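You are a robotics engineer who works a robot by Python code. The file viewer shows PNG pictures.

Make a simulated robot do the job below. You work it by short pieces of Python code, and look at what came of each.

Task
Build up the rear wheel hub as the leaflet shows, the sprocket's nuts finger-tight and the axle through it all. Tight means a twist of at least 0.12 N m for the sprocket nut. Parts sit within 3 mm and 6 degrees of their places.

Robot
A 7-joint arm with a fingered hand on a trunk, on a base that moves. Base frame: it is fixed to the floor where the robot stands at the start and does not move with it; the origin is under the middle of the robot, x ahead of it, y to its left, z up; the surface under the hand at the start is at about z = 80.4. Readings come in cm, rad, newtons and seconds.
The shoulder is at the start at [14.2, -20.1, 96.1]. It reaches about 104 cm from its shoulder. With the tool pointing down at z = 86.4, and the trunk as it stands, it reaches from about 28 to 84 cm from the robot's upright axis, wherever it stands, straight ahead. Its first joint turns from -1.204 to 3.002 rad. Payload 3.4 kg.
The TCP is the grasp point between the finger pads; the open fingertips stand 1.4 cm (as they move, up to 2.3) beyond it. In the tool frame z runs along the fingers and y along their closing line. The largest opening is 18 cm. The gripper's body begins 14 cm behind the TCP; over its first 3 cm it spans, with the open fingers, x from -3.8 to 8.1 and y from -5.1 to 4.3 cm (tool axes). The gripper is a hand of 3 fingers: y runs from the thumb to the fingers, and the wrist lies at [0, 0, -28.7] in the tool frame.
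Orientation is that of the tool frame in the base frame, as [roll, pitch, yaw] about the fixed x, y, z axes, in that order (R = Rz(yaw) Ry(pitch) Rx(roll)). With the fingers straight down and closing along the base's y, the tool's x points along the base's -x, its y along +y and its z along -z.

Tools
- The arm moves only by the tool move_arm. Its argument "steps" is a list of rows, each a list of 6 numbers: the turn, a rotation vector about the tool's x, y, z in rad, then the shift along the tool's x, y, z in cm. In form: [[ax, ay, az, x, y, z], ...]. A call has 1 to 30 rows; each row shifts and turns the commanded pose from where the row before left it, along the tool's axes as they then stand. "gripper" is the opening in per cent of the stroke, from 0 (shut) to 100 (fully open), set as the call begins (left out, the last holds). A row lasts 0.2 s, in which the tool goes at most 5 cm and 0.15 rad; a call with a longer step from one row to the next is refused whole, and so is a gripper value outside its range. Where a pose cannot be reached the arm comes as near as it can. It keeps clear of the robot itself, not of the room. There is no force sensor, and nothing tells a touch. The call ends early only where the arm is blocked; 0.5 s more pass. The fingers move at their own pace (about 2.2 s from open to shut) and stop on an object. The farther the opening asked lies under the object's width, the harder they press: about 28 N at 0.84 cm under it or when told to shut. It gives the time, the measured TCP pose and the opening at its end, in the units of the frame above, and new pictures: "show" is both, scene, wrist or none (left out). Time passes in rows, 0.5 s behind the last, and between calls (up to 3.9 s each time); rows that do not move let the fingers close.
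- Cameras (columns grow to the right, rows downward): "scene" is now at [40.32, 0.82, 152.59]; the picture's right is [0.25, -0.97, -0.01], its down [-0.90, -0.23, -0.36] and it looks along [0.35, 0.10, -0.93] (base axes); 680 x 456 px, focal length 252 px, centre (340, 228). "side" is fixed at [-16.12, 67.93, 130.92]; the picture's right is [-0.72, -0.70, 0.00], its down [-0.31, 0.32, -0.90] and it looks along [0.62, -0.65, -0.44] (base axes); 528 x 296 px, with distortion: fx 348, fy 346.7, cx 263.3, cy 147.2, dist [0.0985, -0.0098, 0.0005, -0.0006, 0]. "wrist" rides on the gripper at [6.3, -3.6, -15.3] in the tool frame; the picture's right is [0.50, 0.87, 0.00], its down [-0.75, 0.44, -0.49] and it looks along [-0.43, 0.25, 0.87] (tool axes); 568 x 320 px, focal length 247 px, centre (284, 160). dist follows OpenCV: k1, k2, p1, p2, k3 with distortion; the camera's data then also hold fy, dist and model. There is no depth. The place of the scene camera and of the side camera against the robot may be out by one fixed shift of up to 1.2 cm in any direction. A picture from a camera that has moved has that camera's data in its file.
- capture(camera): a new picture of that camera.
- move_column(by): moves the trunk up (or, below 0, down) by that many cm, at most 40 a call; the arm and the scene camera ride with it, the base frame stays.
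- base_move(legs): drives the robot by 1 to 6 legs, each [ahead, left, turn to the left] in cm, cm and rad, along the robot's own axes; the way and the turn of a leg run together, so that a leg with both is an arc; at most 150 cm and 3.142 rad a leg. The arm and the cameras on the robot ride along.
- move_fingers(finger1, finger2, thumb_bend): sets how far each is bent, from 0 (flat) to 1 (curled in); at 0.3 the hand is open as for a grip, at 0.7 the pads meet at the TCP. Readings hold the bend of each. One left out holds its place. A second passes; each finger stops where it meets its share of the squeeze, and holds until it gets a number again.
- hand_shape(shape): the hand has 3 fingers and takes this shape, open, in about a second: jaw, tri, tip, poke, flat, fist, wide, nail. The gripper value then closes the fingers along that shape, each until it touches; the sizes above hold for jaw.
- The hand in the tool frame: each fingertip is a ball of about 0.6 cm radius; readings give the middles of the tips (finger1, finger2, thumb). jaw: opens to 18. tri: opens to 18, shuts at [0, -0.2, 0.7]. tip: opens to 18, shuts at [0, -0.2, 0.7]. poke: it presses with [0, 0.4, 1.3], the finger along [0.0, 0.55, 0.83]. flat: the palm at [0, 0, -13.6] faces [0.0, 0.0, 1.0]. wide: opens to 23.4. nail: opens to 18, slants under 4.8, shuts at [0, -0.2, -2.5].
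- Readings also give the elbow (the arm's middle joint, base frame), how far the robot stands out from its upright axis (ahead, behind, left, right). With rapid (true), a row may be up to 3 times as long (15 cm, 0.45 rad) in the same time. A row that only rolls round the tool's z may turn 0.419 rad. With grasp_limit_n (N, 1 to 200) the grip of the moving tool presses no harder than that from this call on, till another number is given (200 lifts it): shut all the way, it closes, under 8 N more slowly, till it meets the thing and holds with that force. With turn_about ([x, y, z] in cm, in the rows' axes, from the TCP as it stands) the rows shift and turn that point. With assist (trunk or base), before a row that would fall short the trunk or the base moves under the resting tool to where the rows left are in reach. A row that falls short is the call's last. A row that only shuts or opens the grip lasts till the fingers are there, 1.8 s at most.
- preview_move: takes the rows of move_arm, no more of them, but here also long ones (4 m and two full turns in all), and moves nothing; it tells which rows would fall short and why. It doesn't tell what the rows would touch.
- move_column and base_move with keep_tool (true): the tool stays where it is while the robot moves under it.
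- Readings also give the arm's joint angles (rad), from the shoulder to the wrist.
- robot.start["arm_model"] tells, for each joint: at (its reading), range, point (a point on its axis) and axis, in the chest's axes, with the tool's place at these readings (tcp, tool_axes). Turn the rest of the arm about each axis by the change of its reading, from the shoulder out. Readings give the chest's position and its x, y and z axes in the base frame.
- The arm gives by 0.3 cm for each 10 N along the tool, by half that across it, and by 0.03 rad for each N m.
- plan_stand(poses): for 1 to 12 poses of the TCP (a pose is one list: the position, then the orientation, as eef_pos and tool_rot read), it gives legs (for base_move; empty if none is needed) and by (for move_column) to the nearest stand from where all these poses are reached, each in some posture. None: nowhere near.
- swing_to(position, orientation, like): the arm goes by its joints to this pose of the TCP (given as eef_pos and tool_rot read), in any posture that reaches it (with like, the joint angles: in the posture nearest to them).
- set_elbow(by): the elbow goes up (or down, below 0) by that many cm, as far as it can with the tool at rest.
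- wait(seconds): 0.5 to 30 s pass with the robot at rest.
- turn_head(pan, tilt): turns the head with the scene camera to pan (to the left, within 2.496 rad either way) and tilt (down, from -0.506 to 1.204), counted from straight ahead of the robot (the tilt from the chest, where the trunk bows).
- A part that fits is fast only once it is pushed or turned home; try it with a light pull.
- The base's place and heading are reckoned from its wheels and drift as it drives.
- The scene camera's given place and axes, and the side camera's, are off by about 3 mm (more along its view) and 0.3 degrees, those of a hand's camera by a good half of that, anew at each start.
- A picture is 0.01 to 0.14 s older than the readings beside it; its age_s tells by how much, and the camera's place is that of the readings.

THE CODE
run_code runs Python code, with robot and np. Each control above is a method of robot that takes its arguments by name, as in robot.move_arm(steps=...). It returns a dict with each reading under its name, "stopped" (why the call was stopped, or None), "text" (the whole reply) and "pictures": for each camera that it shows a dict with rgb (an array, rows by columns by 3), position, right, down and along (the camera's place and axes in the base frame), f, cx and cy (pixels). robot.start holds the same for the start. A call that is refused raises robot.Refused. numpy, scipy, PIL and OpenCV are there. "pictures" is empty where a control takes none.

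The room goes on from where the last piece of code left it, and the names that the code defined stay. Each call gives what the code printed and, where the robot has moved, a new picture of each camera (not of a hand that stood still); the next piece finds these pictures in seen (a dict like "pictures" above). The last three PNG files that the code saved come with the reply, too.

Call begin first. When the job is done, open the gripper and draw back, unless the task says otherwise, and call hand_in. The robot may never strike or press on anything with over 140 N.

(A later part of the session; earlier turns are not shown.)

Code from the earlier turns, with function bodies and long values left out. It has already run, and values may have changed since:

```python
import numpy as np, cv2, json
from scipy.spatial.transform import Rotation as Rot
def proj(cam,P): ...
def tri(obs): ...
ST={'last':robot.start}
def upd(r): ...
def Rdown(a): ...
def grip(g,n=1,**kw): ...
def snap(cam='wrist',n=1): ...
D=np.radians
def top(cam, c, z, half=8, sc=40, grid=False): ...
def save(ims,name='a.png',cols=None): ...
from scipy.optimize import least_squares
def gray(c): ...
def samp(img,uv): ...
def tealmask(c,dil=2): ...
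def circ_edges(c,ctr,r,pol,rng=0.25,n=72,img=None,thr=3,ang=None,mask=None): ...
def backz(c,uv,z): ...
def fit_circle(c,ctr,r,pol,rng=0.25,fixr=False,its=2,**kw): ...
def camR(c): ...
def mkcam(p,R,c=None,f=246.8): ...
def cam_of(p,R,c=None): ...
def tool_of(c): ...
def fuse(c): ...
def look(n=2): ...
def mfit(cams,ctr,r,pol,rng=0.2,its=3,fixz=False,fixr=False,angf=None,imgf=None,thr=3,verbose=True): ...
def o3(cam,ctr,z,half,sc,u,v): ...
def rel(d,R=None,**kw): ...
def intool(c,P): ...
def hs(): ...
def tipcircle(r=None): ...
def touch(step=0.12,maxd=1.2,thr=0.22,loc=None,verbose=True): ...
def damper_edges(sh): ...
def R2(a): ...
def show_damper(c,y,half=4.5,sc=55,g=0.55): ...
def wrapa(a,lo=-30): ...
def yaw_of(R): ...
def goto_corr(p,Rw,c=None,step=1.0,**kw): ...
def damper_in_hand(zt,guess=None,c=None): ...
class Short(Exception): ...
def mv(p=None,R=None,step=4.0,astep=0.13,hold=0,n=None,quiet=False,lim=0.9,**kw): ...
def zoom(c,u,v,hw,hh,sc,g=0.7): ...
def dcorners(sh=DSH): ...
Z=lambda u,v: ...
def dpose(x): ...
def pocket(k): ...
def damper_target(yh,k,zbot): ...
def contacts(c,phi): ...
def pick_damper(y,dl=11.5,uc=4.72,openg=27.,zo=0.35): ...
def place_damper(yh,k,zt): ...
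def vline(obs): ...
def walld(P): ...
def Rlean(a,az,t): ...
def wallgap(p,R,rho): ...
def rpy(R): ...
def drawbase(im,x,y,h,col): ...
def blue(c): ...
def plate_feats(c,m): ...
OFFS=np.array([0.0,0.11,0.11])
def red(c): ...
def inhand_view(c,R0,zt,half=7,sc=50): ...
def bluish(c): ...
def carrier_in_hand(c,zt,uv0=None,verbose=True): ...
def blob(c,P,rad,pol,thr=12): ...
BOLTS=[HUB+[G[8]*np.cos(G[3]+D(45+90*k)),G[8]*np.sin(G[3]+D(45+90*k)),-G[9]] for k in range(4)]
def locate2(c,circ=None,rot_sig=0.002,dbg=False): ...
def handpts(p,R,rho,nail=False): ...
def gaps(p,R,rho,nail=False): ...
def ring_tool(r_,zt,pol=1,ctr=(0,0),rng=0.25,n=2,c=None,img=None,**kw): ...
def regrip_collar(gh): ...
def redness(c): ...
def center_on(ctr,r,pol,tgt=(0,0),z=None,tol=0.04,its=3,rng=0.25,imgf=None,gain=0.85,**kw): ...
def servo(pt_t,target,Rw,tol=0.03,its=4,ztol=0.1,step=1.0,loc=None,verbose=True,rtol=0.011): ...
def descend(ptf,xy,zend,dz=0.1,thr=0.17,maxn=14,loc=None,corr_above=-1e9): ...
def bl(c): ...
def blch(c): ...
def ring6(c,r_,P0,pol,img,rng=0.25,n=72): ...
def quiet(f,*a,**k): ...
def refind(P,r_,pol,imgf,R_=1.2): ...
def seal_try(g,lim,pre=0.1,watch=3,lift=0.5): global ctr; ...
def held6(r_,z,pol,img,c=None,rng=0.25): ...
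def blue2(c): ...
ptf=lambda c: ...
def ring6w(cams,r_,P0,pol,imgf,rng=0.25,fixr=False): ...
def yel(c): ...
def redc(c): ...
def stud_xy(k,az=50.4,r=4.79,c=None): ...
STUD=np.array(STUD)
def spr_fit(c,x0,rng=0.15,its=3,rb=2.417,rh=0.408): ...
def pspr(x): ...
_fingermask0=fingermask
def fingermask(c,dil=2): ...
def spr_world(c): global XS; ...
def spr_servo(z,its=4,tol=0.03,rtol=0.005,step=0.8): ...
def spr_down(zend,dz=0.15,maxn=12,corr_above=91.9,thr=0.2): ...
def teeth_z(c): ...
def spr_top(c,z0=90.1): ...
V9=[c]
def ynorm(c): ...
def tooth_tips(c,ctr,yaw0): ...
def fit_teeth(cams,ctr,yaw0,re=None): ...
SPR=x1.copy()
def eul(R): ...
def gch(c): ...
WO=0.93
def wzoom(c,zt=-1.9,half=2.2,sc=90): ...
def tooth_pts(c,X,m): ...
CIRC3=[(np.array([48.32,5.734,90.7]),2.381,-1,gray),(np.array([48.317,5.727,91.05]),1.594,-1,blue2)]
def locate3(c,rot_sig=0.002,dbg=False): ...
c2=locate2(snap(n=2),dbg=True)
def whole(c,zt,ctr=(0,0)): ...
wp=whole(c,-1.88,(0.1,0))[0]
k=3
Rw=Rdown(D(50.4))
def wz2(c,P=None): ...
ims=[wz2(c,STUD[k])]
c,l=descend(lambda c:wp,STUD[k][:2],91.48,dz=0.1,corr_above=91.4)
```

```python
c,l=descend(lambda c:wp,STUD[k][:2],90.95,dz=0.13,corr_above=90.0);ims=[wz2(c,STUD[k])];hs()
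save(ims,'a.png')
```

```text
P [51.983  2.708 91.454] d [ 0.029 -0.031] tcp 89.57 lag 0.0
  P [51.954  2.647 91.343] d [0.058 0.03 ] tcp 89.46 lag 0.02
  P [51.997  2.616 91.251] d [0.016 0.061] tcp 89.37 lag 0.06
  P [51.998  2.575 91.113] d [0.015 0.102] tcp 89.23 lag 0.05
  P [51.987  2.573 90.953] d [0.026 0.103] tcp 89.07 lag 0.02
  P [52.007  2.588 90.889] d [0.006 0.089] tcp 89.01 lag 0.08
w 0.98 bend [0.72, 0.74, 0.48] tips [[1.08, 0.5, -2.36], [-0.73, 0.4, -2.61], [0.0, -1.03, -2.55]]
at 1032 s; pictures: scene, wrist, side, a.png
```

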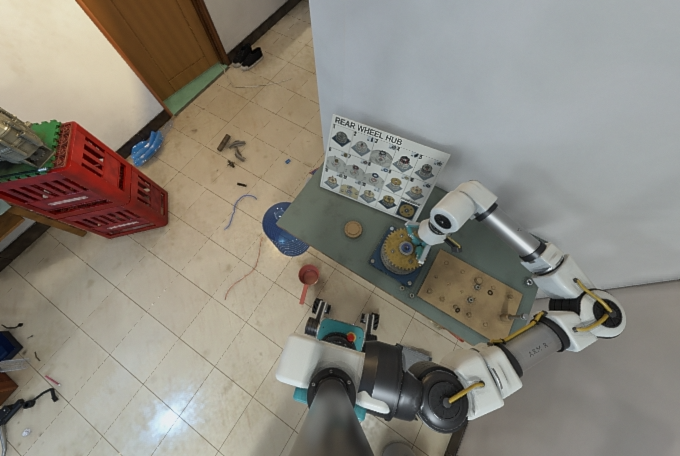

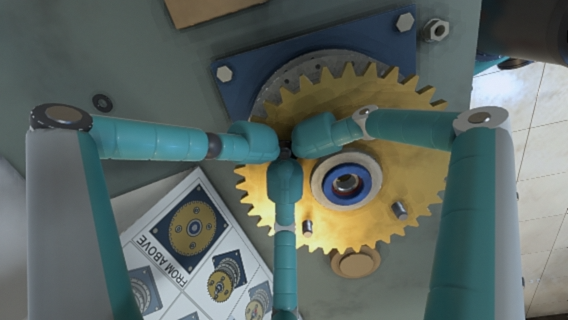

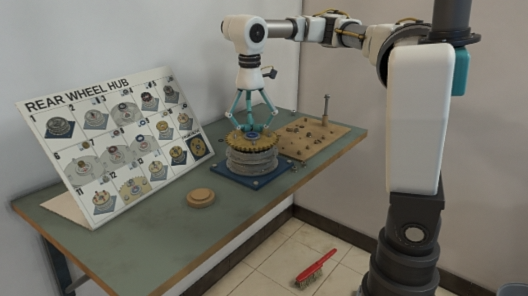

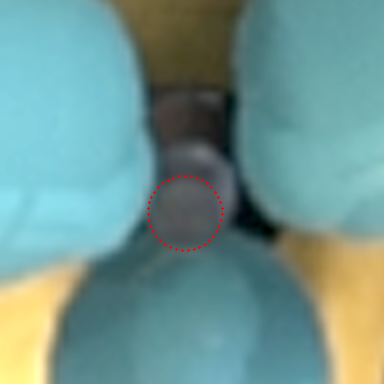

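```python
grip(3.2/18*100,3);hs()
c=locate3(snap(n=2));ims=[wz2(c,STUD[k])]
rel([0,0,2.0],step=0.8)
c=locate3(snap(n=2),dbg=True);ims.append(wz2(c,STUD[k]))
ims.append(top(c,STUD[k],90.3,1.6,120))
print(fit_circle(c,np.r_[STUD[k][:2],90.22],WO,1,0.25,img=redc(c))[::3])
save(ims,'a.png')
```

```text
w 3.2 bend [0.68, 0.68, 0.48] tips [[1.91, 1.07, -2.53], [-1.93, 1.14, -2.52], [-0.05, -2.24, -2.55]]
n 23 2 [30, 34] med 0.51 [-0.038  0.091  0.159] [ 0.2 -0.5  3.1]
(array([52.027,  2.695, 90.22 ]), np.float64(0.0073822511889072295))
at 1035 s; pictures: scene, wrist, side, a.png
```

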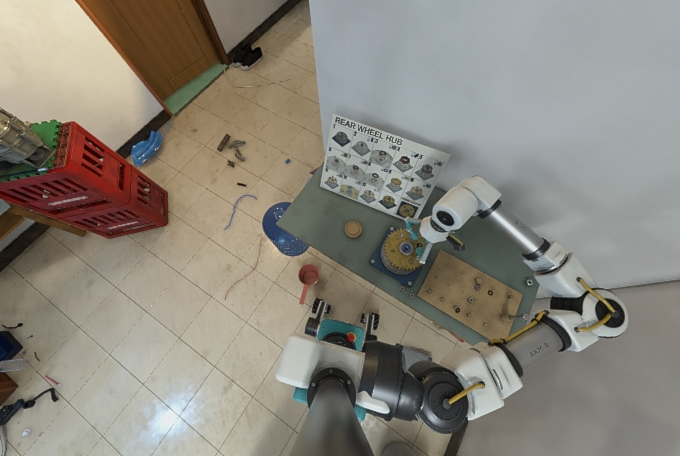

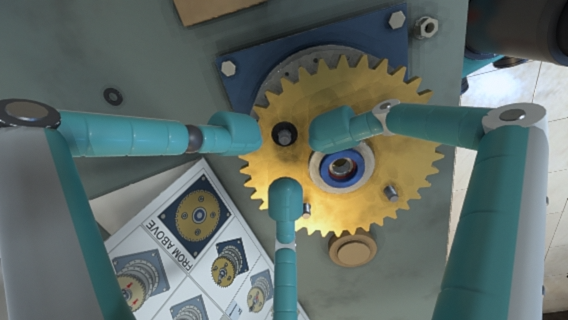

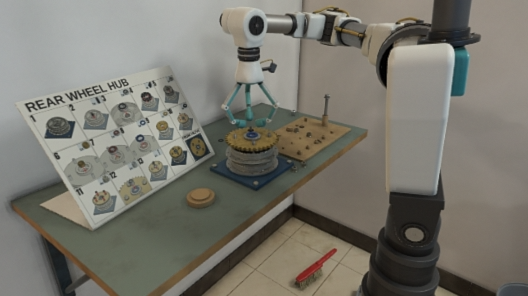

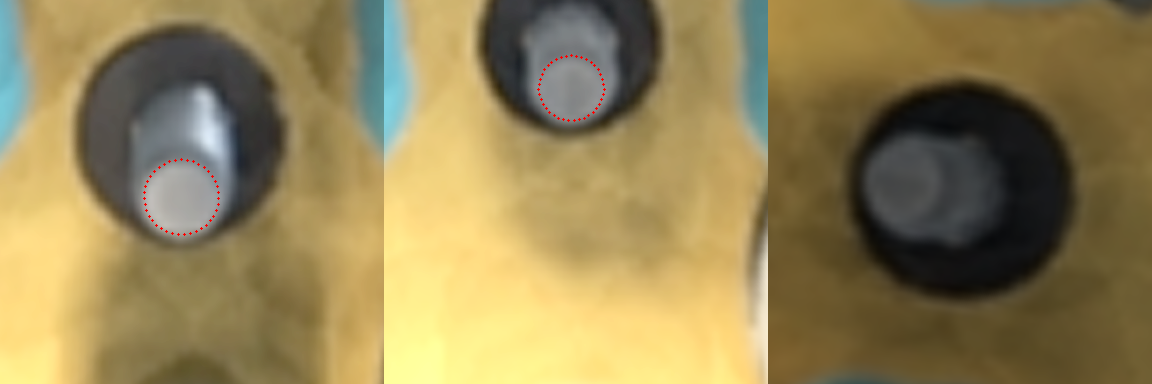

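```python
def pathgap(p0,p1,R,rho=2.0,nail=True,n=8):
    g=[gaps(np.array(p0)+(np.array(p1)-np.array(p0))*s,R,rho,nail) for s in np.linspace(0,1,n)]
    return {k:float(min(x[k] for x in g)) for k in g[0]}
def washer_grab(ctr,zs,imgf=gch):
    c,ctr=center_on(ctr,WO,1,z=zs-1.3,imgf=imgf,tol=0.04,thr=2,its=4)
    z_,pr=touch(maxd=1.0);rel([0,0,pr-0.1])
    c=look();print(ring_tool(WO,-1.9,1,img=imgf,c=c,thr=2)[:3],tipcircle())
    ims=[wzoom(c)]
    grip(0,n=1,grasp_limit_n=5);hs();ims.append(wzoom(snap()))
    rel([0,0,0.9],step=0.8,hold=0);upd(robot.wait(seconds=0.5));hs();ims.append(wzoom(snap()))
    rel([0,0,2.4],step=0.8,hold=1);hs();ims.append(wzoom(snap()))
    save(ims,'a.png')
Rw=Rdown(D(20.4))
print(pathgap([52,2.7,92],[69.5,-2,92],Rw),pathgap([69.5,-2,92],[70.1,-0.5,78],Rw))
mv([52,2.7,92]);mv([69.5,-2,92],Rw,step=3);mv([70.1,-0.5,80.7],step=2.5,hold=2)
ctr=refind([70.1,-0.5,80.0],WO,1,gch,1.0);print(ctr)
washer_grab(ctr,80.0)
```

```text
{'leaf': 5.3, 'wall': 9.8, 'axle': 28.4} {'leaf': 5.1, 'wall': 9.0, 'axle': 27.8}
[70.  -0.3 80. ]
  obj [69.982 -0.305 80.   ] 0.957 tool [70.122 -0.51  80.937] d [-0.142  0.208 -2.237] tilt [3.2 2.5 0. ]
  obj [69.958 -0.275 80.   ] 0.957 tool [69.988 -0.266 78.582] d [-0.024 -0.014  0.   ] tilt [4.3 4.3 0. ]
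cmd [78.46 78.34 78.22 78.1  77.98 77.86 77.74] z [78.58 78.54 78.47 78.3  78.22 78.17 78.16]
(array([ 0.057, -0.071, -1.9  ]), np.float64(0.952), np.float64(0.007)) (array([-0.03 , -0.016, -2.533]), 2.22380578477496)
w 1.47 bend [0.72, 0.72, 0.48] tips [[1.13, 0.64, -2.53], [-1.14, 0.58, -2.46], [-0.02, -1.15, -2.57]]
w 1.45 bend [0.72, 0.72, 0.48] tips [[1.13, 0.64, -2.53], [-1.14, 0.58, -2.46], [-0.03, -1.31, -2.61]]
w 1.45 bend [0.72, 0.72, 0.48] tips [[1.13, 0.64, -2.53], [-1.14, 0.58, -2.46], [-0.03, -1.31, -2.61]]
at 1048 s; pictures: scene, wrist, side, a.png
```

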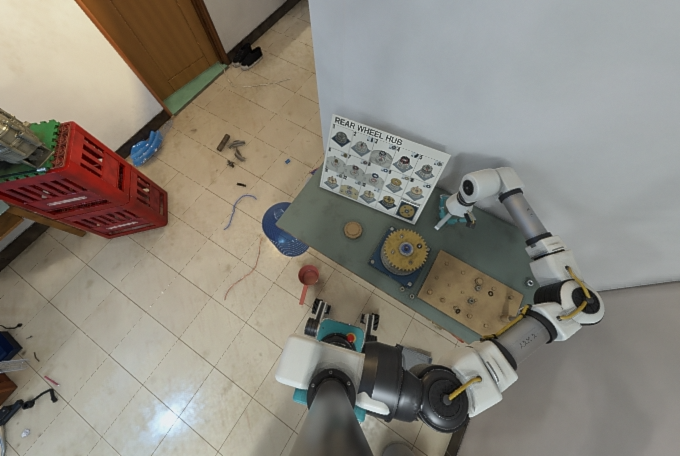

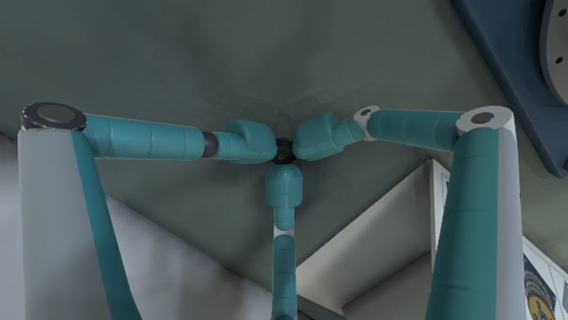

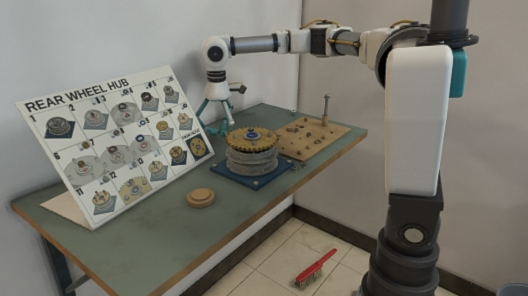

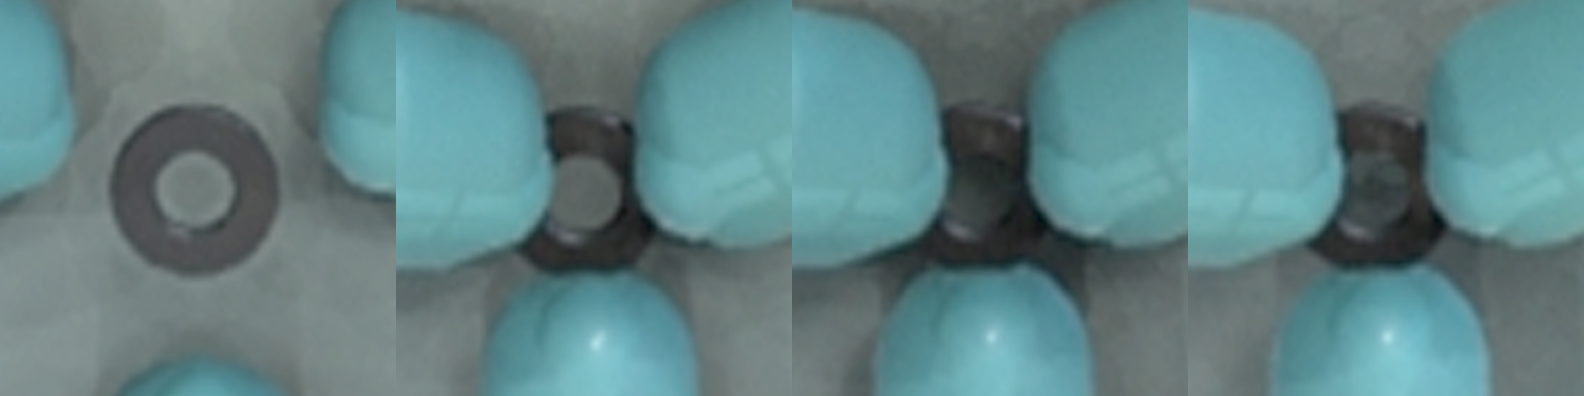

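```python
def washer_over(k,a):
    global wp
    Rw=Rdown(D(a));mv(np.r_[STUD[k][:2]-OFFS[:2],92],Rw,step=2.5,hold=2);hs()
    c=locate3(snap(n=2),dbg=True);ims=[wz2(c,STUD[k])];h=whole(c,-1.88,(0.05,-0.08));print(h);wp=h[0]
    assert h[3]>25 and 0.38<h[1]<0.47
    c=servo(wp,np.r_[STUD[k][:2],91.75],Rw,tol=0.035,its=4);ims.append(wz2(c,STUD[k]))
    c,l=descend(lambda c:wp,STUD[k][:2],91.52,dz=0.1,corr_above=91.4);ims.append(wz2(c,STUD[k]));hs()
    save(ims,'a.png')
mv([69.5,-2,93],step=2.5)
k=0;washer_over(0,20.4)
```

```text
mv err [0.05 0.26 0.15] [-0.004 -0.003 -0.   ]
w 1.42 bend [0.72, 0.72, 0.48] tips [[1.13, 0.64, -2.53], [-1.14, 0.58, -2.46], [-0.02, -1.18, -2.59]]
n 9 0 [48, 48] med 0.37 [-0.052  0.152  0.26 ] [0.7 0.7 2.6]
(array([ 0.016, -0.158, -1.88 ]), np.float64(0.415), np.float64(0.009), 44)
  at [51.418  9.453 94.199] d [-0.038 -0.028 -2.449] rot [ 4.5  4.1 -1.1]
  at [51.363  9.392 91.666] d [0.017 0.033 0.084] rot [-4.6 -3.5 -1.4]
  at [51.365  9.48  91.741] d [ 0.015 -0.055  0.009] rot [-5.  -4.  -1.3]
  at [51.355  9.444 91.71 ] d [ 0.025 -0.019  0.04 ] rot [-4.9 -3.5 -1.4]
  P [51.356  9.443 91.709] d [ 0.024 -0.018] tcp 89.83 lag 0.0
  P [51.407  9.34  91.705] d [-0.027  0.085] tcp 89.83 lag 0.1
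  P [51.419  9.417 91.593] d [-0.039  0.008] tcp 89.71 lag 0.08
  P [51.356  9.472 91.483] d [ 0.024 -0.047] tcp 89.6 lag 0.07
w 1.43 bend [0.72, 0.72, 0.48] tips [[1.13, 0.64, -2.53], [-1.09, 0.48, -2.51], [-0.02, -1.29, -2.61]]
at 1056 s; pictures: scene, wrist, side, a.png
```

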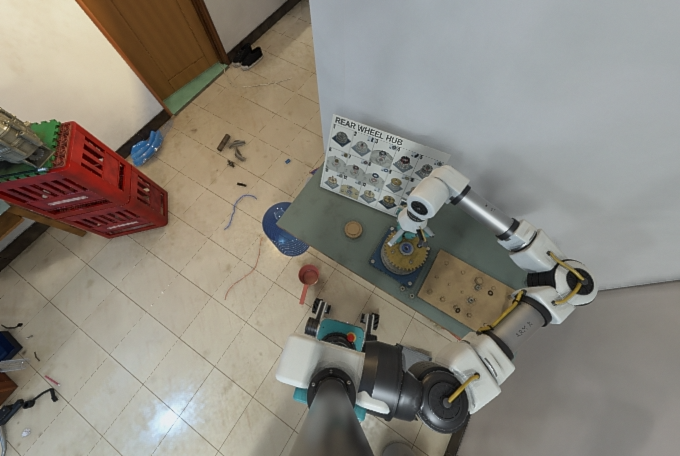

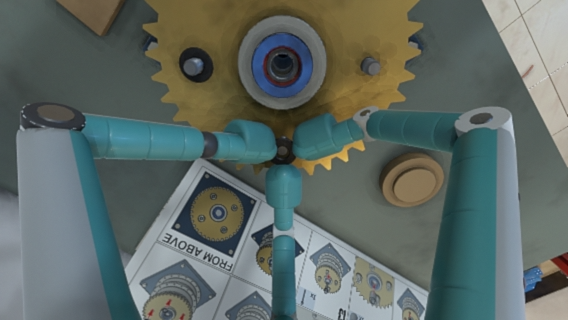

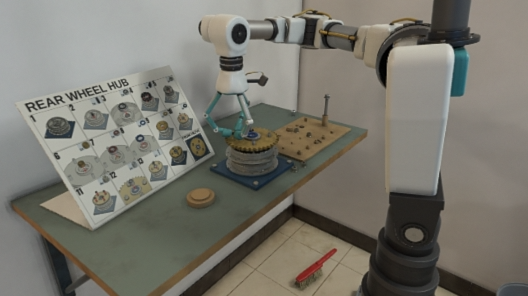

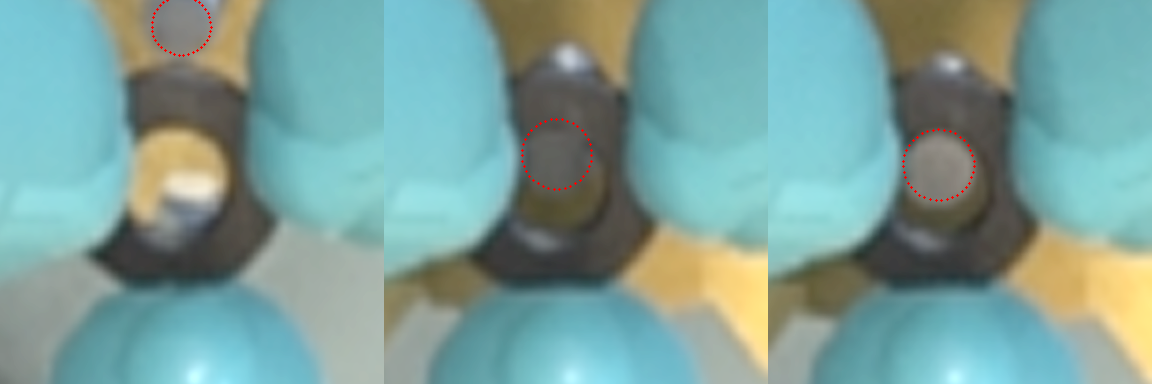

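```python
def washer_drop(k):
    c,l=descend(lambda c:wp,STUD[k][:2],90.98,dz=0.14,corr_above=91.2);ims=[wz2(c,STUD[k])];hs()
    p,R=tool_of(c);assert (p+R@wp)[2]<91.1
    grip(3.2/18*100,3)
    c=locate3(snap(n=2));ims.append(wz2(c,STUD[k]))
    rel([0,0,2.0],step=0.8)
    c=locate3(snap(n=2),dbg=True)
    ims.append(top(c,STUD[k],90.3,1.6,120))
    f=fit_circle(c,np.r_[STUD[k][:2],90.22],WO,1,0.25,img=redc(c));print(f[0],f[1],f[3],STUD[k])
    save(ims,'a.png')
washer_drop(0)
```

```text
P [51.356  9.472 91.489] d [ 0.024 -0.046] tcp 89.61 lag 0.0
  P [51.342  9.44  91.348] d [ 0.038 -0.015] tcp 89.47 lag 0.0
  P [51.397  9.456 91.215] d [-0.017 -0.031] tcp 89.34 lag 0.01
  P [51.378  9.432 91.112] d [ 0.002 -0.007] tcp 89.23 lag 0.04
  P [51.36   9.424 90.947] d [0.02  0.001] tcp 89.07 lag 0.02
w 1.47 bend [0.72, 0.73, 0.48] tips [[1.13, 0.64, -2.53], [-1.09, 0.48, -2.51], [-0.02, -1.29, -2.61]]
n 9 0 [48, 48] med 0.36 [-0.075  0.063  0.271] [0.2 0.3 3.3]
[51.385  9.483 90.22 ] 0.9430582276852976 0.007331651235820358 [51.38   9.425 91.291]
at 1062 s; pictures: scene, wrist, side, a.png
```

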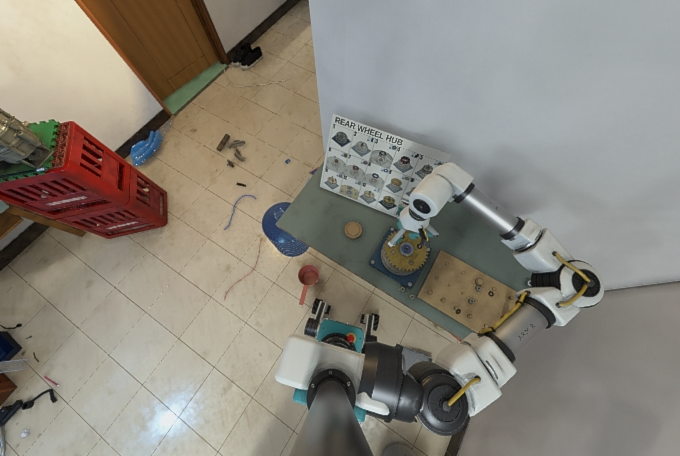

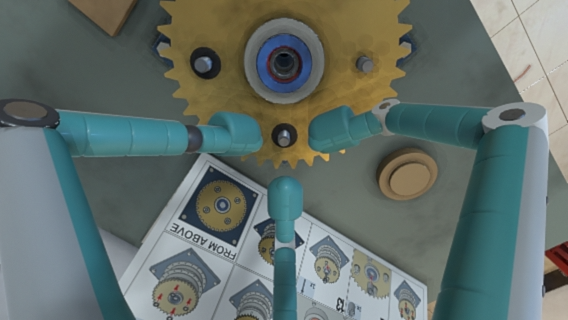

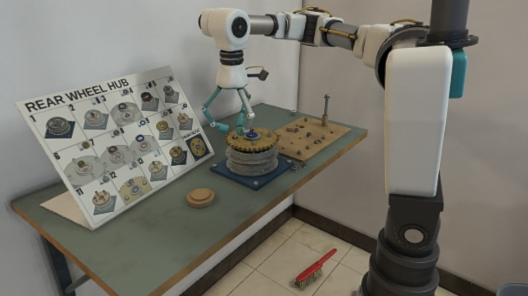

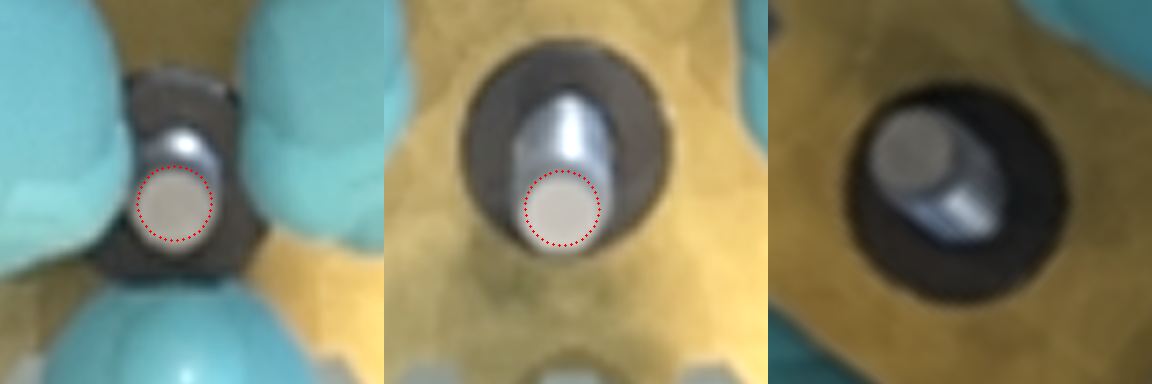

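```python
mv([51.4,9.4,93.5])
BV=[]
for p,a in (([48,-15,88],60),([53,-20,88],120),([50,-20,88],180),([47,-20,88],0)):
    Rw=Rdown(D(a));print(gaps(p,Rw,2.2,True))
    if not BV: mv([50,-15,93.5],Rw)
    mv(p,Rw,hold=2,astep=0.15);BV.append(look(3))
save([c['rgb'] for c in BV],'a.png',cols=2)
save([top(c,[51,-24],81.0,12,32) for c in BV],'b.png',cols=2)
```

```text
{'leaf': np.float64(25.3), 'wall': np.float64(31.5), 'axle': np.float64(12.8)}
mv err [-0.13  0.3   0.23] [-0.003 -0.    -0.005]
mv err [-0.08  0.33  0.27] [-0.004  0.001 -0.009]
{'leaf': np.float64(26.6), 'wall': np.float64(25.8), 'axle': np.float64(5.3)}
{'leaf': np.float64(27.4), 'wall': np.float64(28.0), 'axle': np.float64(10.1)}
{'leaf': np.float64(28.7), 'wall': np.float64(32.3), 'axle': np.float64(6.0)}
at 1075 s; pictures: scene, wrist, side, a.png, b.png
```

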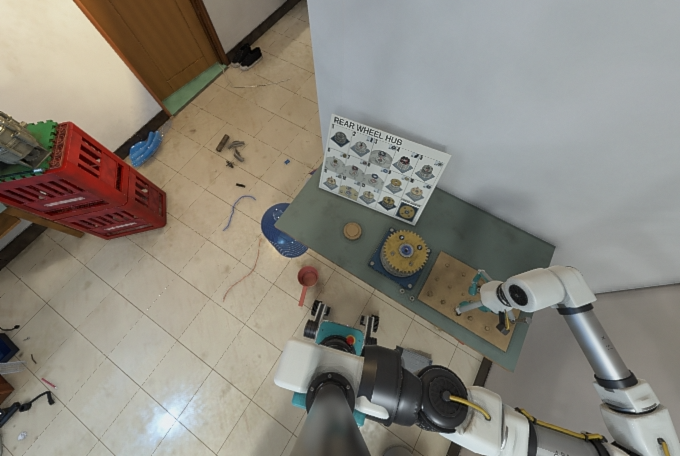

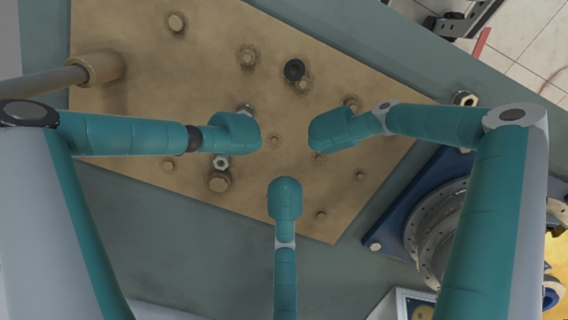

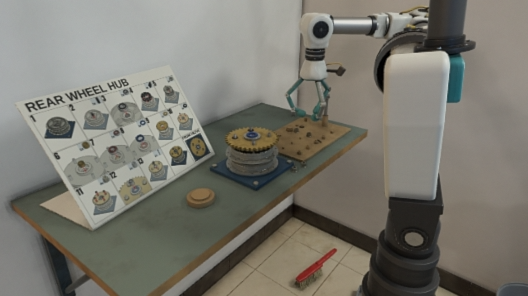

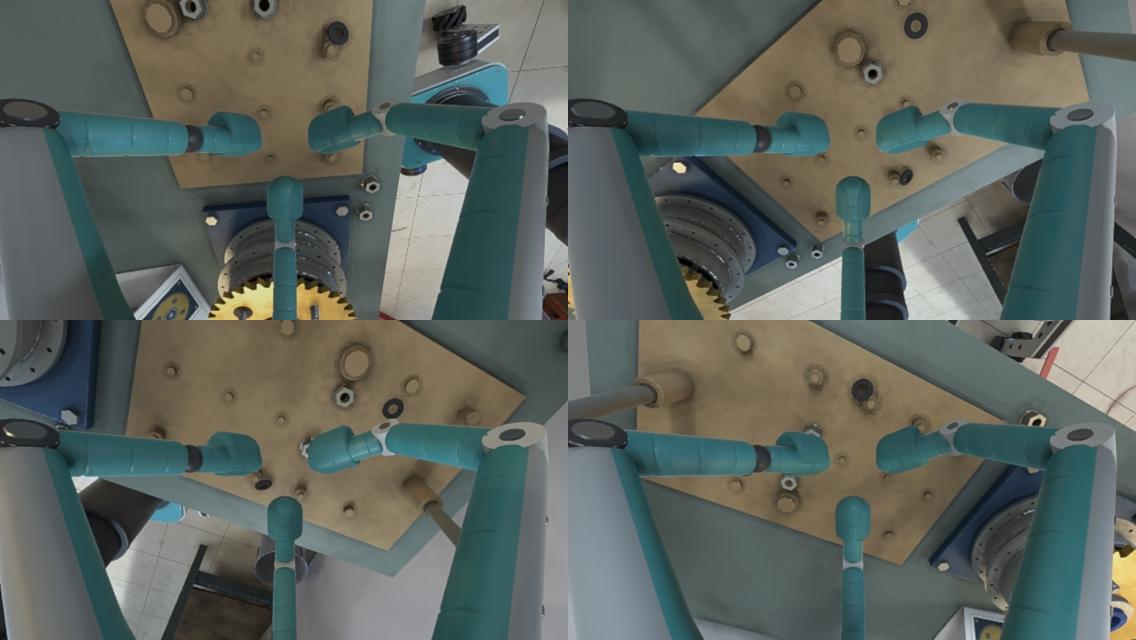

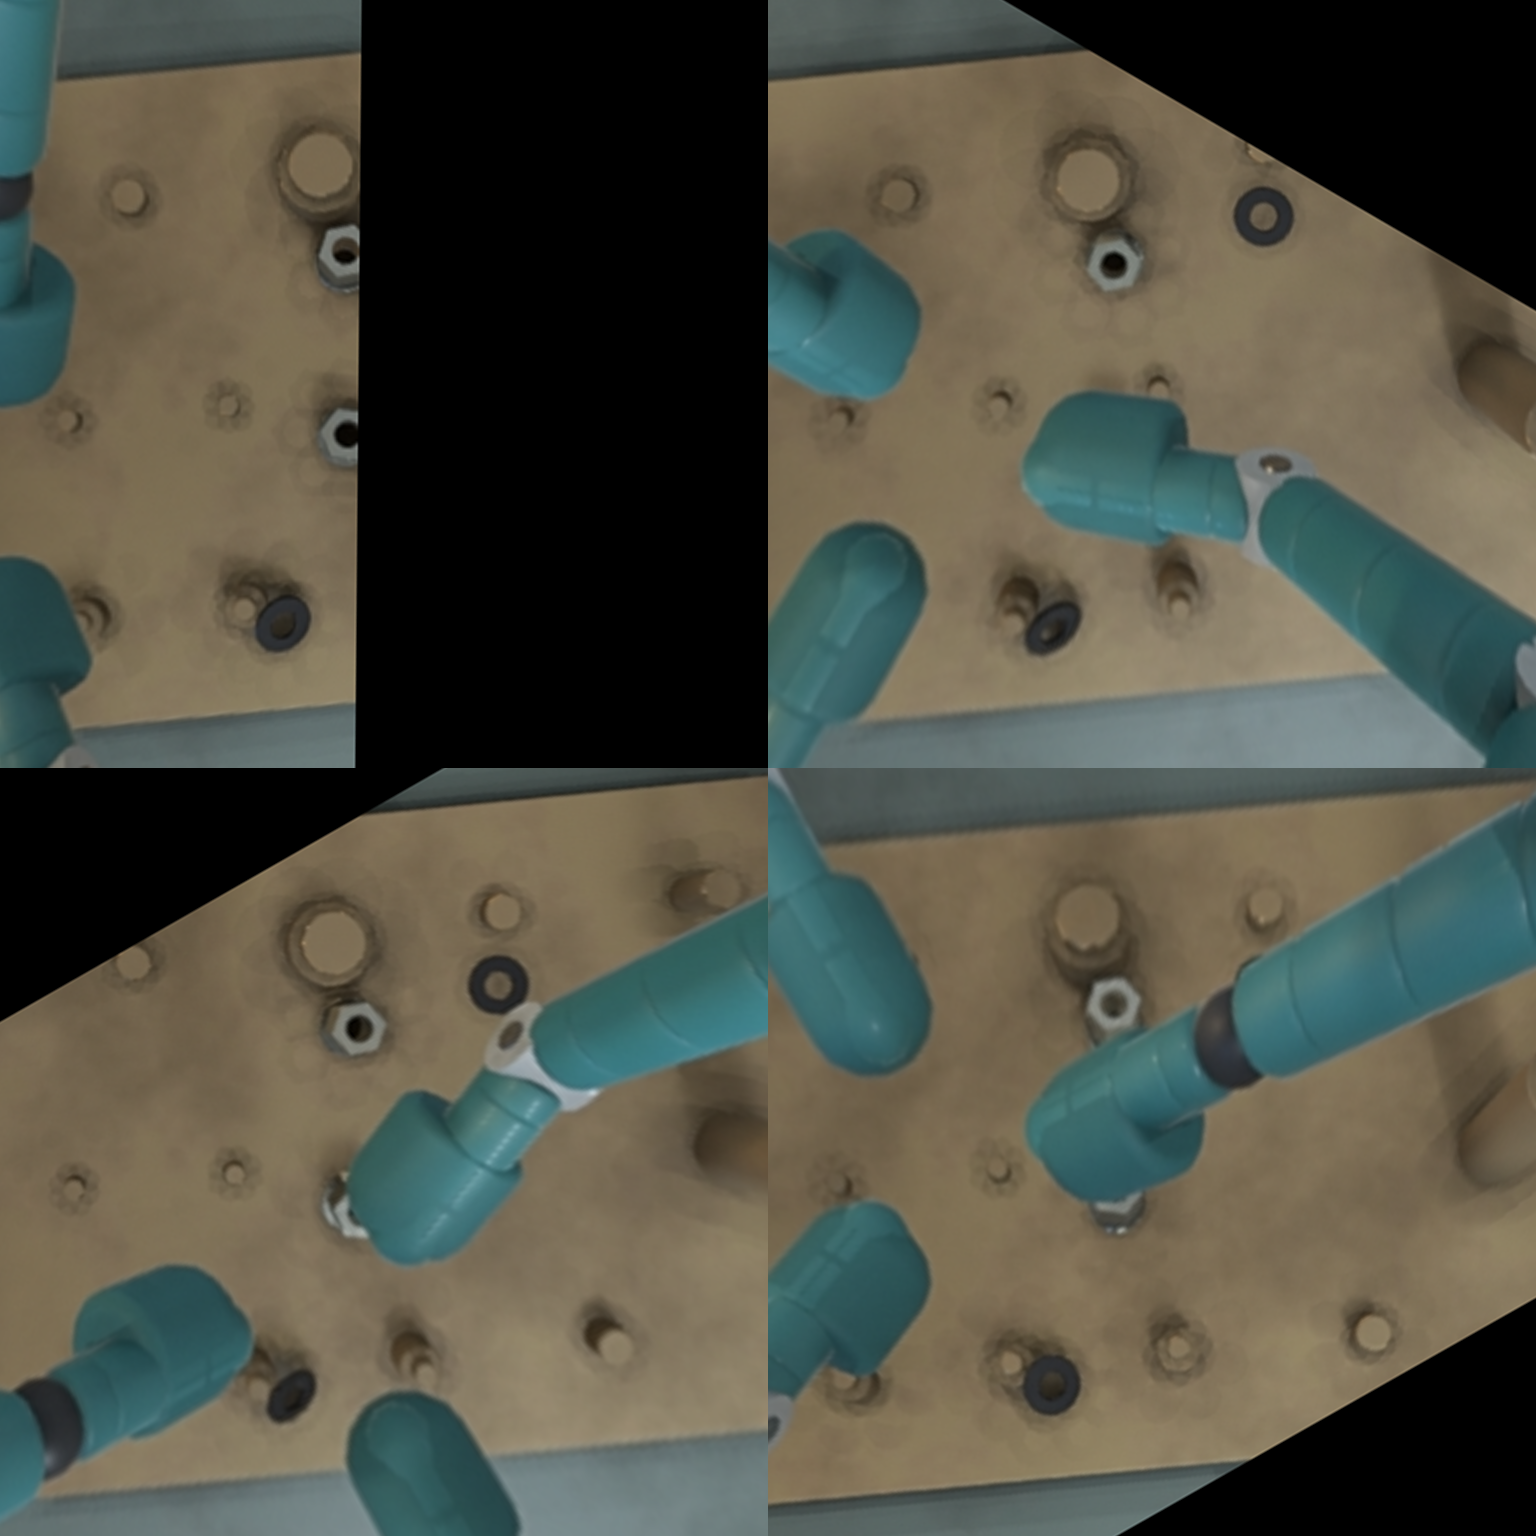

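```python
print(ST['last']['elbow'])
def bo(i,u,v): return o3(BV[i],[51,-24],81.0,12,32,u-768*(i%2),v-768*(i//2))
PEG={}
for nm,o in dict(big=[(0,321,165),(1,1087,180),(2,334,943),(3,1087,915)],p58_27=[(2,502,911),(3,1265,906)],p57_16=[(0,128,196),(1,897,195),(2,133,963)],
   s50_19=[(0,229,406),(1,999,406),(2,234,1175),(3,999,1170)],w44_25=[(1,1179,602),(2,423,1369),(3,1178,1349)],w44_20=[(0,244,608),(3,1012,1363)],sp=[(2,616,1345),(3,1372,1333)],
   n3=[(0,343,251),(1,1114,264),(2,357,1029),(3,1114,1005)],w3=[(1,1264,216),(2,498,985)]).items():
    P,res=tri([bo(*x) for x in o]);PEG[nm]=P;print(nm,P,np.abs(res).max().round(1))
print(mfit([BV[1],BV[2]],[56.25,-27.5,81.0],WO,1,0.2,imgf=redc))
def fit_disc(cams,x0,r_=0.93,t=0.2,imgf=redc):
    """tilted washer from its outer silhouette; x=[centre, nx, ny]"""
    x=np.array(x0,float)
    def frame(x):
        n=np.array([x[3],x[4],np.sqrt(max(1e-4,1-x[3]**2-x[4]**2))]);u=np.cross(n,[1,0,0]);u/=np.linalg.norm(u);return n,u,np.cross(n,u)
    def sil(c,x):
        n,u,v=frame(x);a=np.linspace(0,2*np.pi,90,endpoint=False);ring=x[:3]+r_*(np.cos(a)[:,None]*u+np.sin(a)[:,None]*v)
        return proj(c,np.r_[ring+n*t/2,ring-n*t/2])
    A=np.linspace(0,2*np.pi,36,endpoint=False);U=np.stack([np.cos(A),np.sin(A)],-1);sup=[]
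    for c in cams:
        uv=proj(c,x[:3]);img=imgf(c);g=np.linspace(-16,16,257);X,Y=np.meshgrid(g,g);I=samp(img,uv+np.stack([X,Y],-1))
        lo=np.percentile(I[np.hypot(X,Y)<9],15);m=(I<lo+16).astype(np.uint8);nl,lab=cv2.connectedComponents(m);k=np.bincount(lab[(np.hypot(X,Y)<9)&(m>0)]).argmax()
        pts=uv+np.stack([X[lab==k],Y[lab==k]],-1);sup.append((pts@U.T).max(0))
    s=least_squares(lambda y:np.concatenate([(sil(c,y)@U.T).max(0)-h for c,h in zip(cams,sup)]),x,loss='cauchy',f_scale=0.4);x=s.x
    print(x[:3],'tilt',np.degrees(np.arcsin(np.hypot(x[3],x[4]))).round(1),'normal az',np.degrees(np.arctan2(x[4],x[3])).round(1),np.median(np.abs(s.fun)).round(2));return x
W4=fit_disc(BV,[43.65,-20.85,81.4,-0.3,-0.4])
save([np.clip(top(c,[43.9,-20.5],81.3,2.5,75)*1.5,0,255).astype(np.uint8) for c in BV],'a.png')
```

```text
[28.81, -50.14, 115.55]
big [ 57.428 -22.054  82.183] 1.6
p58_27 [ 58.484 -27.508  81.287] 0.4
p57_16 [ 56.886 -16.08   81.086] 1.0
s50_19 [ 50.339 -19.242  81.181] 0.8
w44_25 [ 44.71  -24.803  81.869] 0.6
w44_20 [ 44.21  -19.777  82.175] 0.6
sp [ 45.257 -30.745  81.628] 1.2
n3 [ 54.902 -22.801  81.991] 2.0
w3 [ 56.241 -27.489  81.12 ] 0.3
[ 56.241 -27.461  81.211   0.926] n [72, 72] med 0.015
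[ 56.241 -27.461  81.211   0.926]
[ 43.666 -20.91   81.476] tilt 39.3 normal az -121.8 0.37
at 1075 s; pictures: a.png
```

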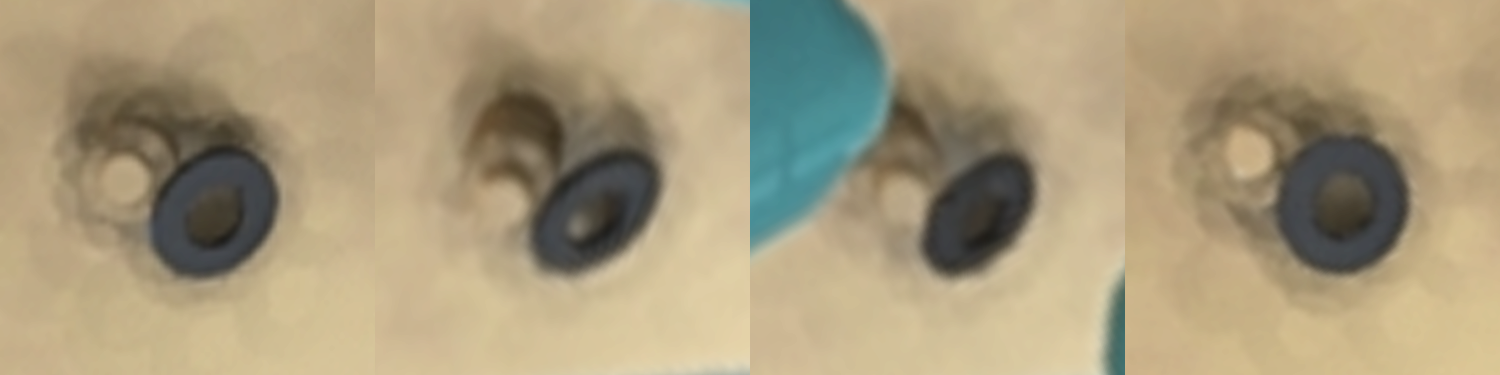

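```python
Rw=Rdown(D(150))
print(pathgap([56.24,-27.47,92],[56.24,-27.47,78.9],Rw,2.2),pathgap([56,-20,92],[56.24,-27.47,92],Rw,2.2))
mv([54,-18,93]);mv([56,-20,93],Rw,astep=0.15);mv([56.24,-27.47,93],hold=1);print(ST['last']['elbow'])
mv([56.24,-27.47,86],step=2,hold=1)
s=snap('side',2);uv=proj(s,[54,-30,88])
save([cv2.resize(s['rgb'][int(uv[1])-50:int(uv[1])+35,int(uv[0])-60:int(uv[0])+60],None,fx=7,fy=7,interpolation=cv2.INTER_CUBIC)],'b.png')
```

```text
{'leaf': 28.7, 'wall': 21.9, 'axle': 2.4} {'leaf': 25.2, 'wall': 21.4, 'axle': 5.6}
[29.1, -50.03, 117.01]
at 1083 s; pictures: scene, wrist, side, b.png
```

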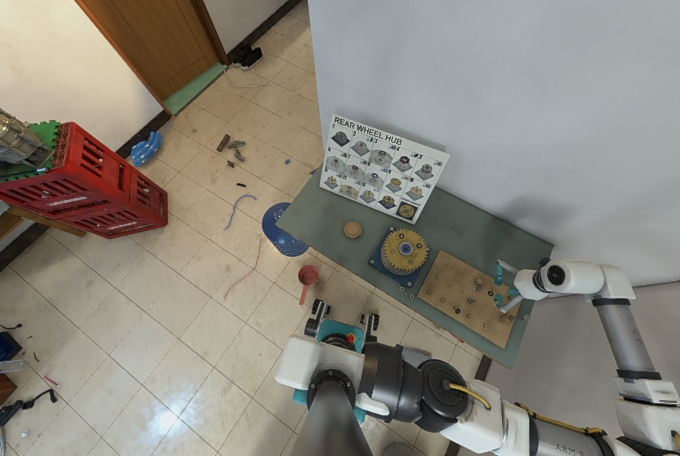

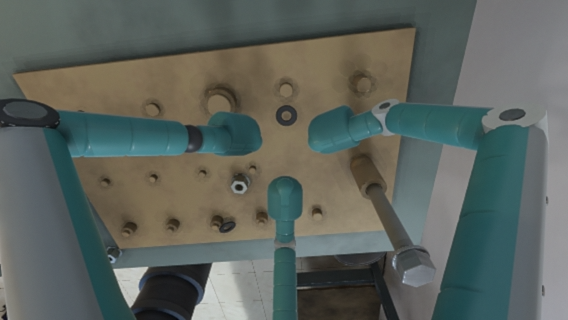

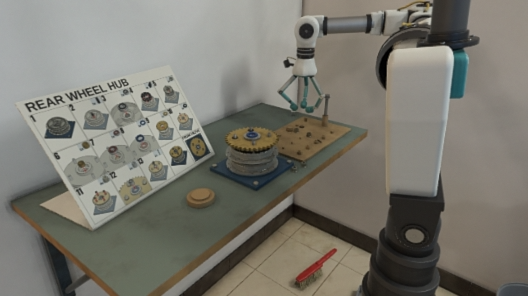

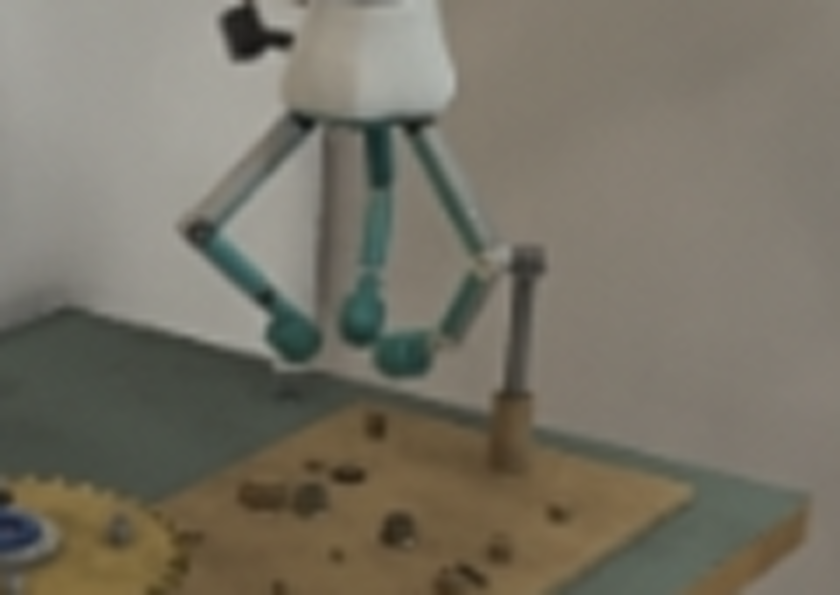

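```python
mv([56.24,-27.47,81.5],step=2,hold=2)
ctr=refind([56.24,-27.47,80.85],WO,1,redc,0.6);print(ctr)
washer_grab(ctr,80.8,redc)
```

```text
[ 56.14 -27.47  80.85]
  obj [ 56.171 -27.509  80.85 ] 0.95 tool [ 56.21  -27.424  81.624] d [-0.04  -0.086 -2.124] tilt [-2.2  1.   0. ]
  obj [ 56.236 -27.53   80.85 ] 0.958 tool [ 56.231 -27.494  79.534] d [ 0.007 -0.033  0.   ] tilt [-1.9  1.1  0. ]
cmd [79.38 79.26 79.14 79.02 78.9  78.78 78.66] z [79.53 79.33 79.24 79.15 79.01 78.99 78.98]
(array([ 0.063,  0.014, -1.9  ]), np.float64(0.955), np.float64(0.008)) (array([ 0.023, -0.014, -2.507]), 2.176039392799556)
w 1.19 bend [0.72, 0.72, 0.48] tips [[1.14, 0.65, -2.4], [-1.23, 0.71, -2.45], [-0.02, -1.05, -2.52]]
w 1.14 bend [0.72, 0.72, 0.48] tips [[1.14, 0.65, -2.4], [-1.27, 0.6, -2.54], [-0.02, -1.05, -2.52]]
w 1.14 bend [0.72, 0.72, 0.48] tips [[1.14, 0.65, -2.4], [-1.25, 0.68, -2.55], [-0.02, -1.05, -2.52]]
at 1093 s; pictures: scene, wrist, side, a.png
```

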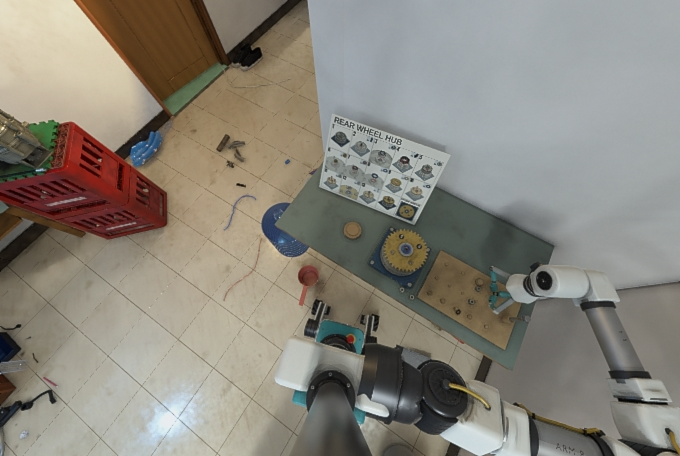

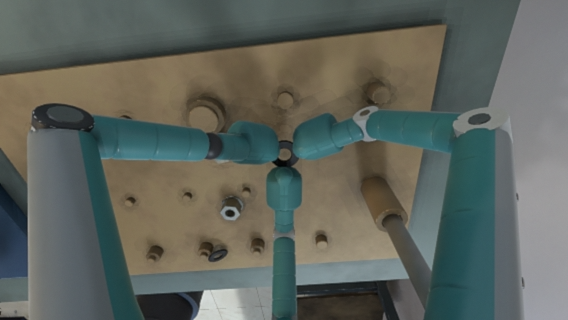

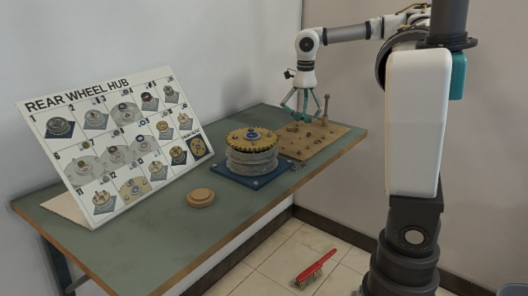

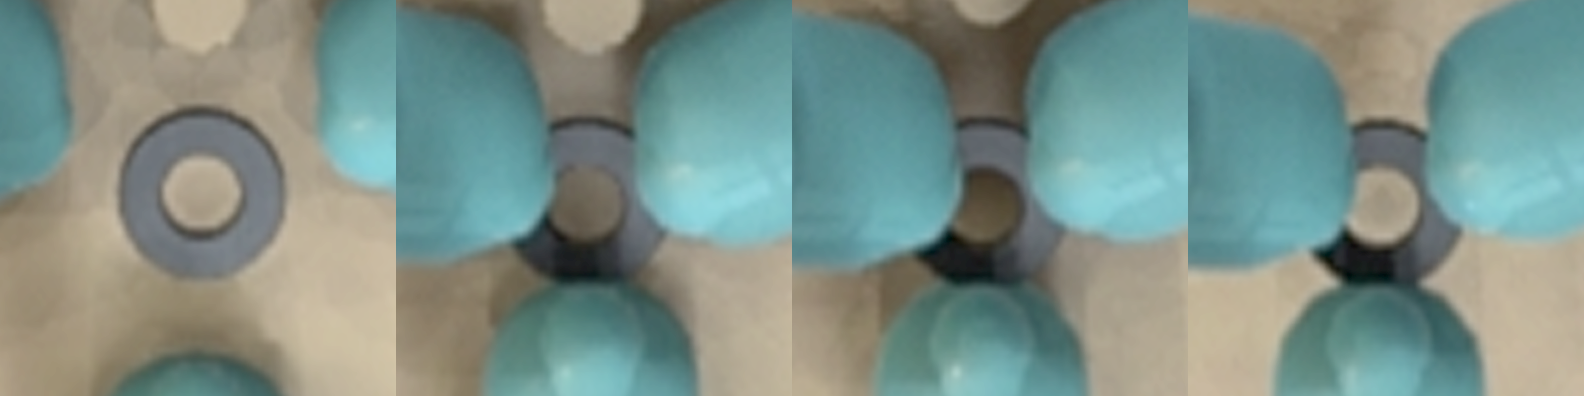

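```python
mv([56.3,-27.3,93],step=2.0);mv([54,-12,93],step=2.5)
k=1;washer_over(1,110.4)
```

```text
mv err [-0.09  0.05  0.31] [ 0.001 -0.004 -0.001]
w 1.23 bend [0.72, 0.72, 0.48] tips [[0.99, 0.62, -2.49], [-1.25, 0.7, -2.45], [-0.04, -1.15, -2.5]]
n 9 0 [48, 48] med 0.4 [0.027 0.128 0.164] [ 0.2 -0.8  2.8]
(array([-0.105, -0.112, -1.88 ]), np.float64(0.434), np.float64(0.004), 33)
  at [44.679  9.202 94.166] d [-0.043 -0.416 -2.416] rot [ 2.4  2.2 -1.2]
  at [44.708  8.716 91.723] d [-0.071  0.07   0.027] rot [ 1.   1.2 -2.3]
  at [44.692  8.722 91.707] d [-0.055  0.065  0.043] rot [ 1.   0.9 -2.5]
  at [44.623  8.765 91.789] d [ 0.014  0.021 -0.039] rot [ 1.6  1.6 -2.8]
  P [44.625  8.766 91.786] d [0.012 0.02 ] tcp 89.91 lag 0.0
  P [44.682  8.783 91.714] d [-0.045  0.003] tcp 89.83 lag 0.03
  P [44.627  8.828 91.595] d [ 0.01  -0.042] tcp 89.71 lag 0.01
  P [44.686  8.804 91.484] d [-0.049 -0.018] tcp 89.6 lag 0.0
w 1.18 bend [0.72, 0.72, 0.48] tips [[1.06, 0.63, -2.44], [-1.25, 0.7, -2.45], [-0.04, -1.15, -2.5]]
at 1104 s; pictures: scene, wrist, side, a.png
```

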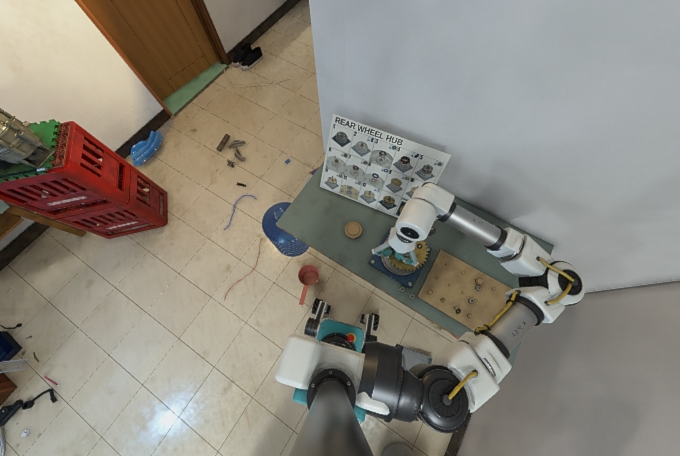

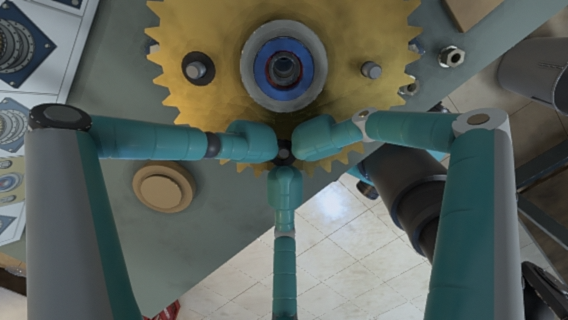

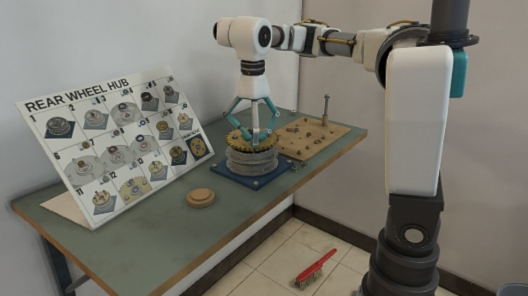

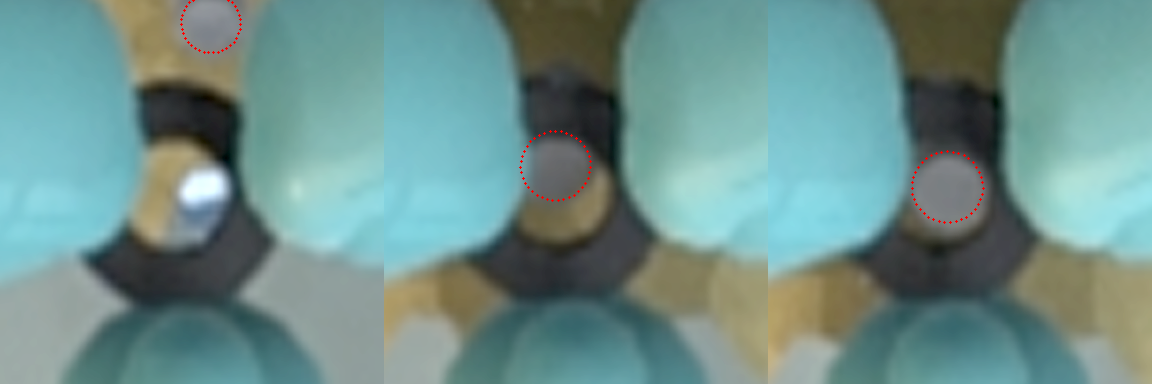

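```python
washer_drop(1)
```

```text
P [44.687  8.804 91.487] d [-0.051 -0.018] tcp 89.61 lag 0.0
  P [44.69   8.786 91.399] d [-0.053 -0.   ] tcp 89.52 lag 0.05
  P [44.621  8.816 91.26 ] d [ 0.015 -0.03 ] tcp 89.38 lag 0.05
  P [44.614  8.77  91.108] d [0.023 0.016] tcp 89.23 lag 0.04
  P [44.656  8.775 90.925] d [-0.019  0.011] tcp 89.05 lag 0.0
w 1.2 bend [0.72, 0.72, 0.48] tips [[1.12, 0.63, -2.36], [-1.15, 0.56, -2.49], [-0.01, -1.12, -2.6]]
n 9 0 [48, 48] med 0.41 [0.001 0.054 0.146] [0.3 0.2 1.9]
[44.576  8.852 90.22 ] 0.9419861146431047 0.00823821578332945 [44.637  8.786 91.309]
at 1109 s; pictures: scene, wrist, side, a.png
```

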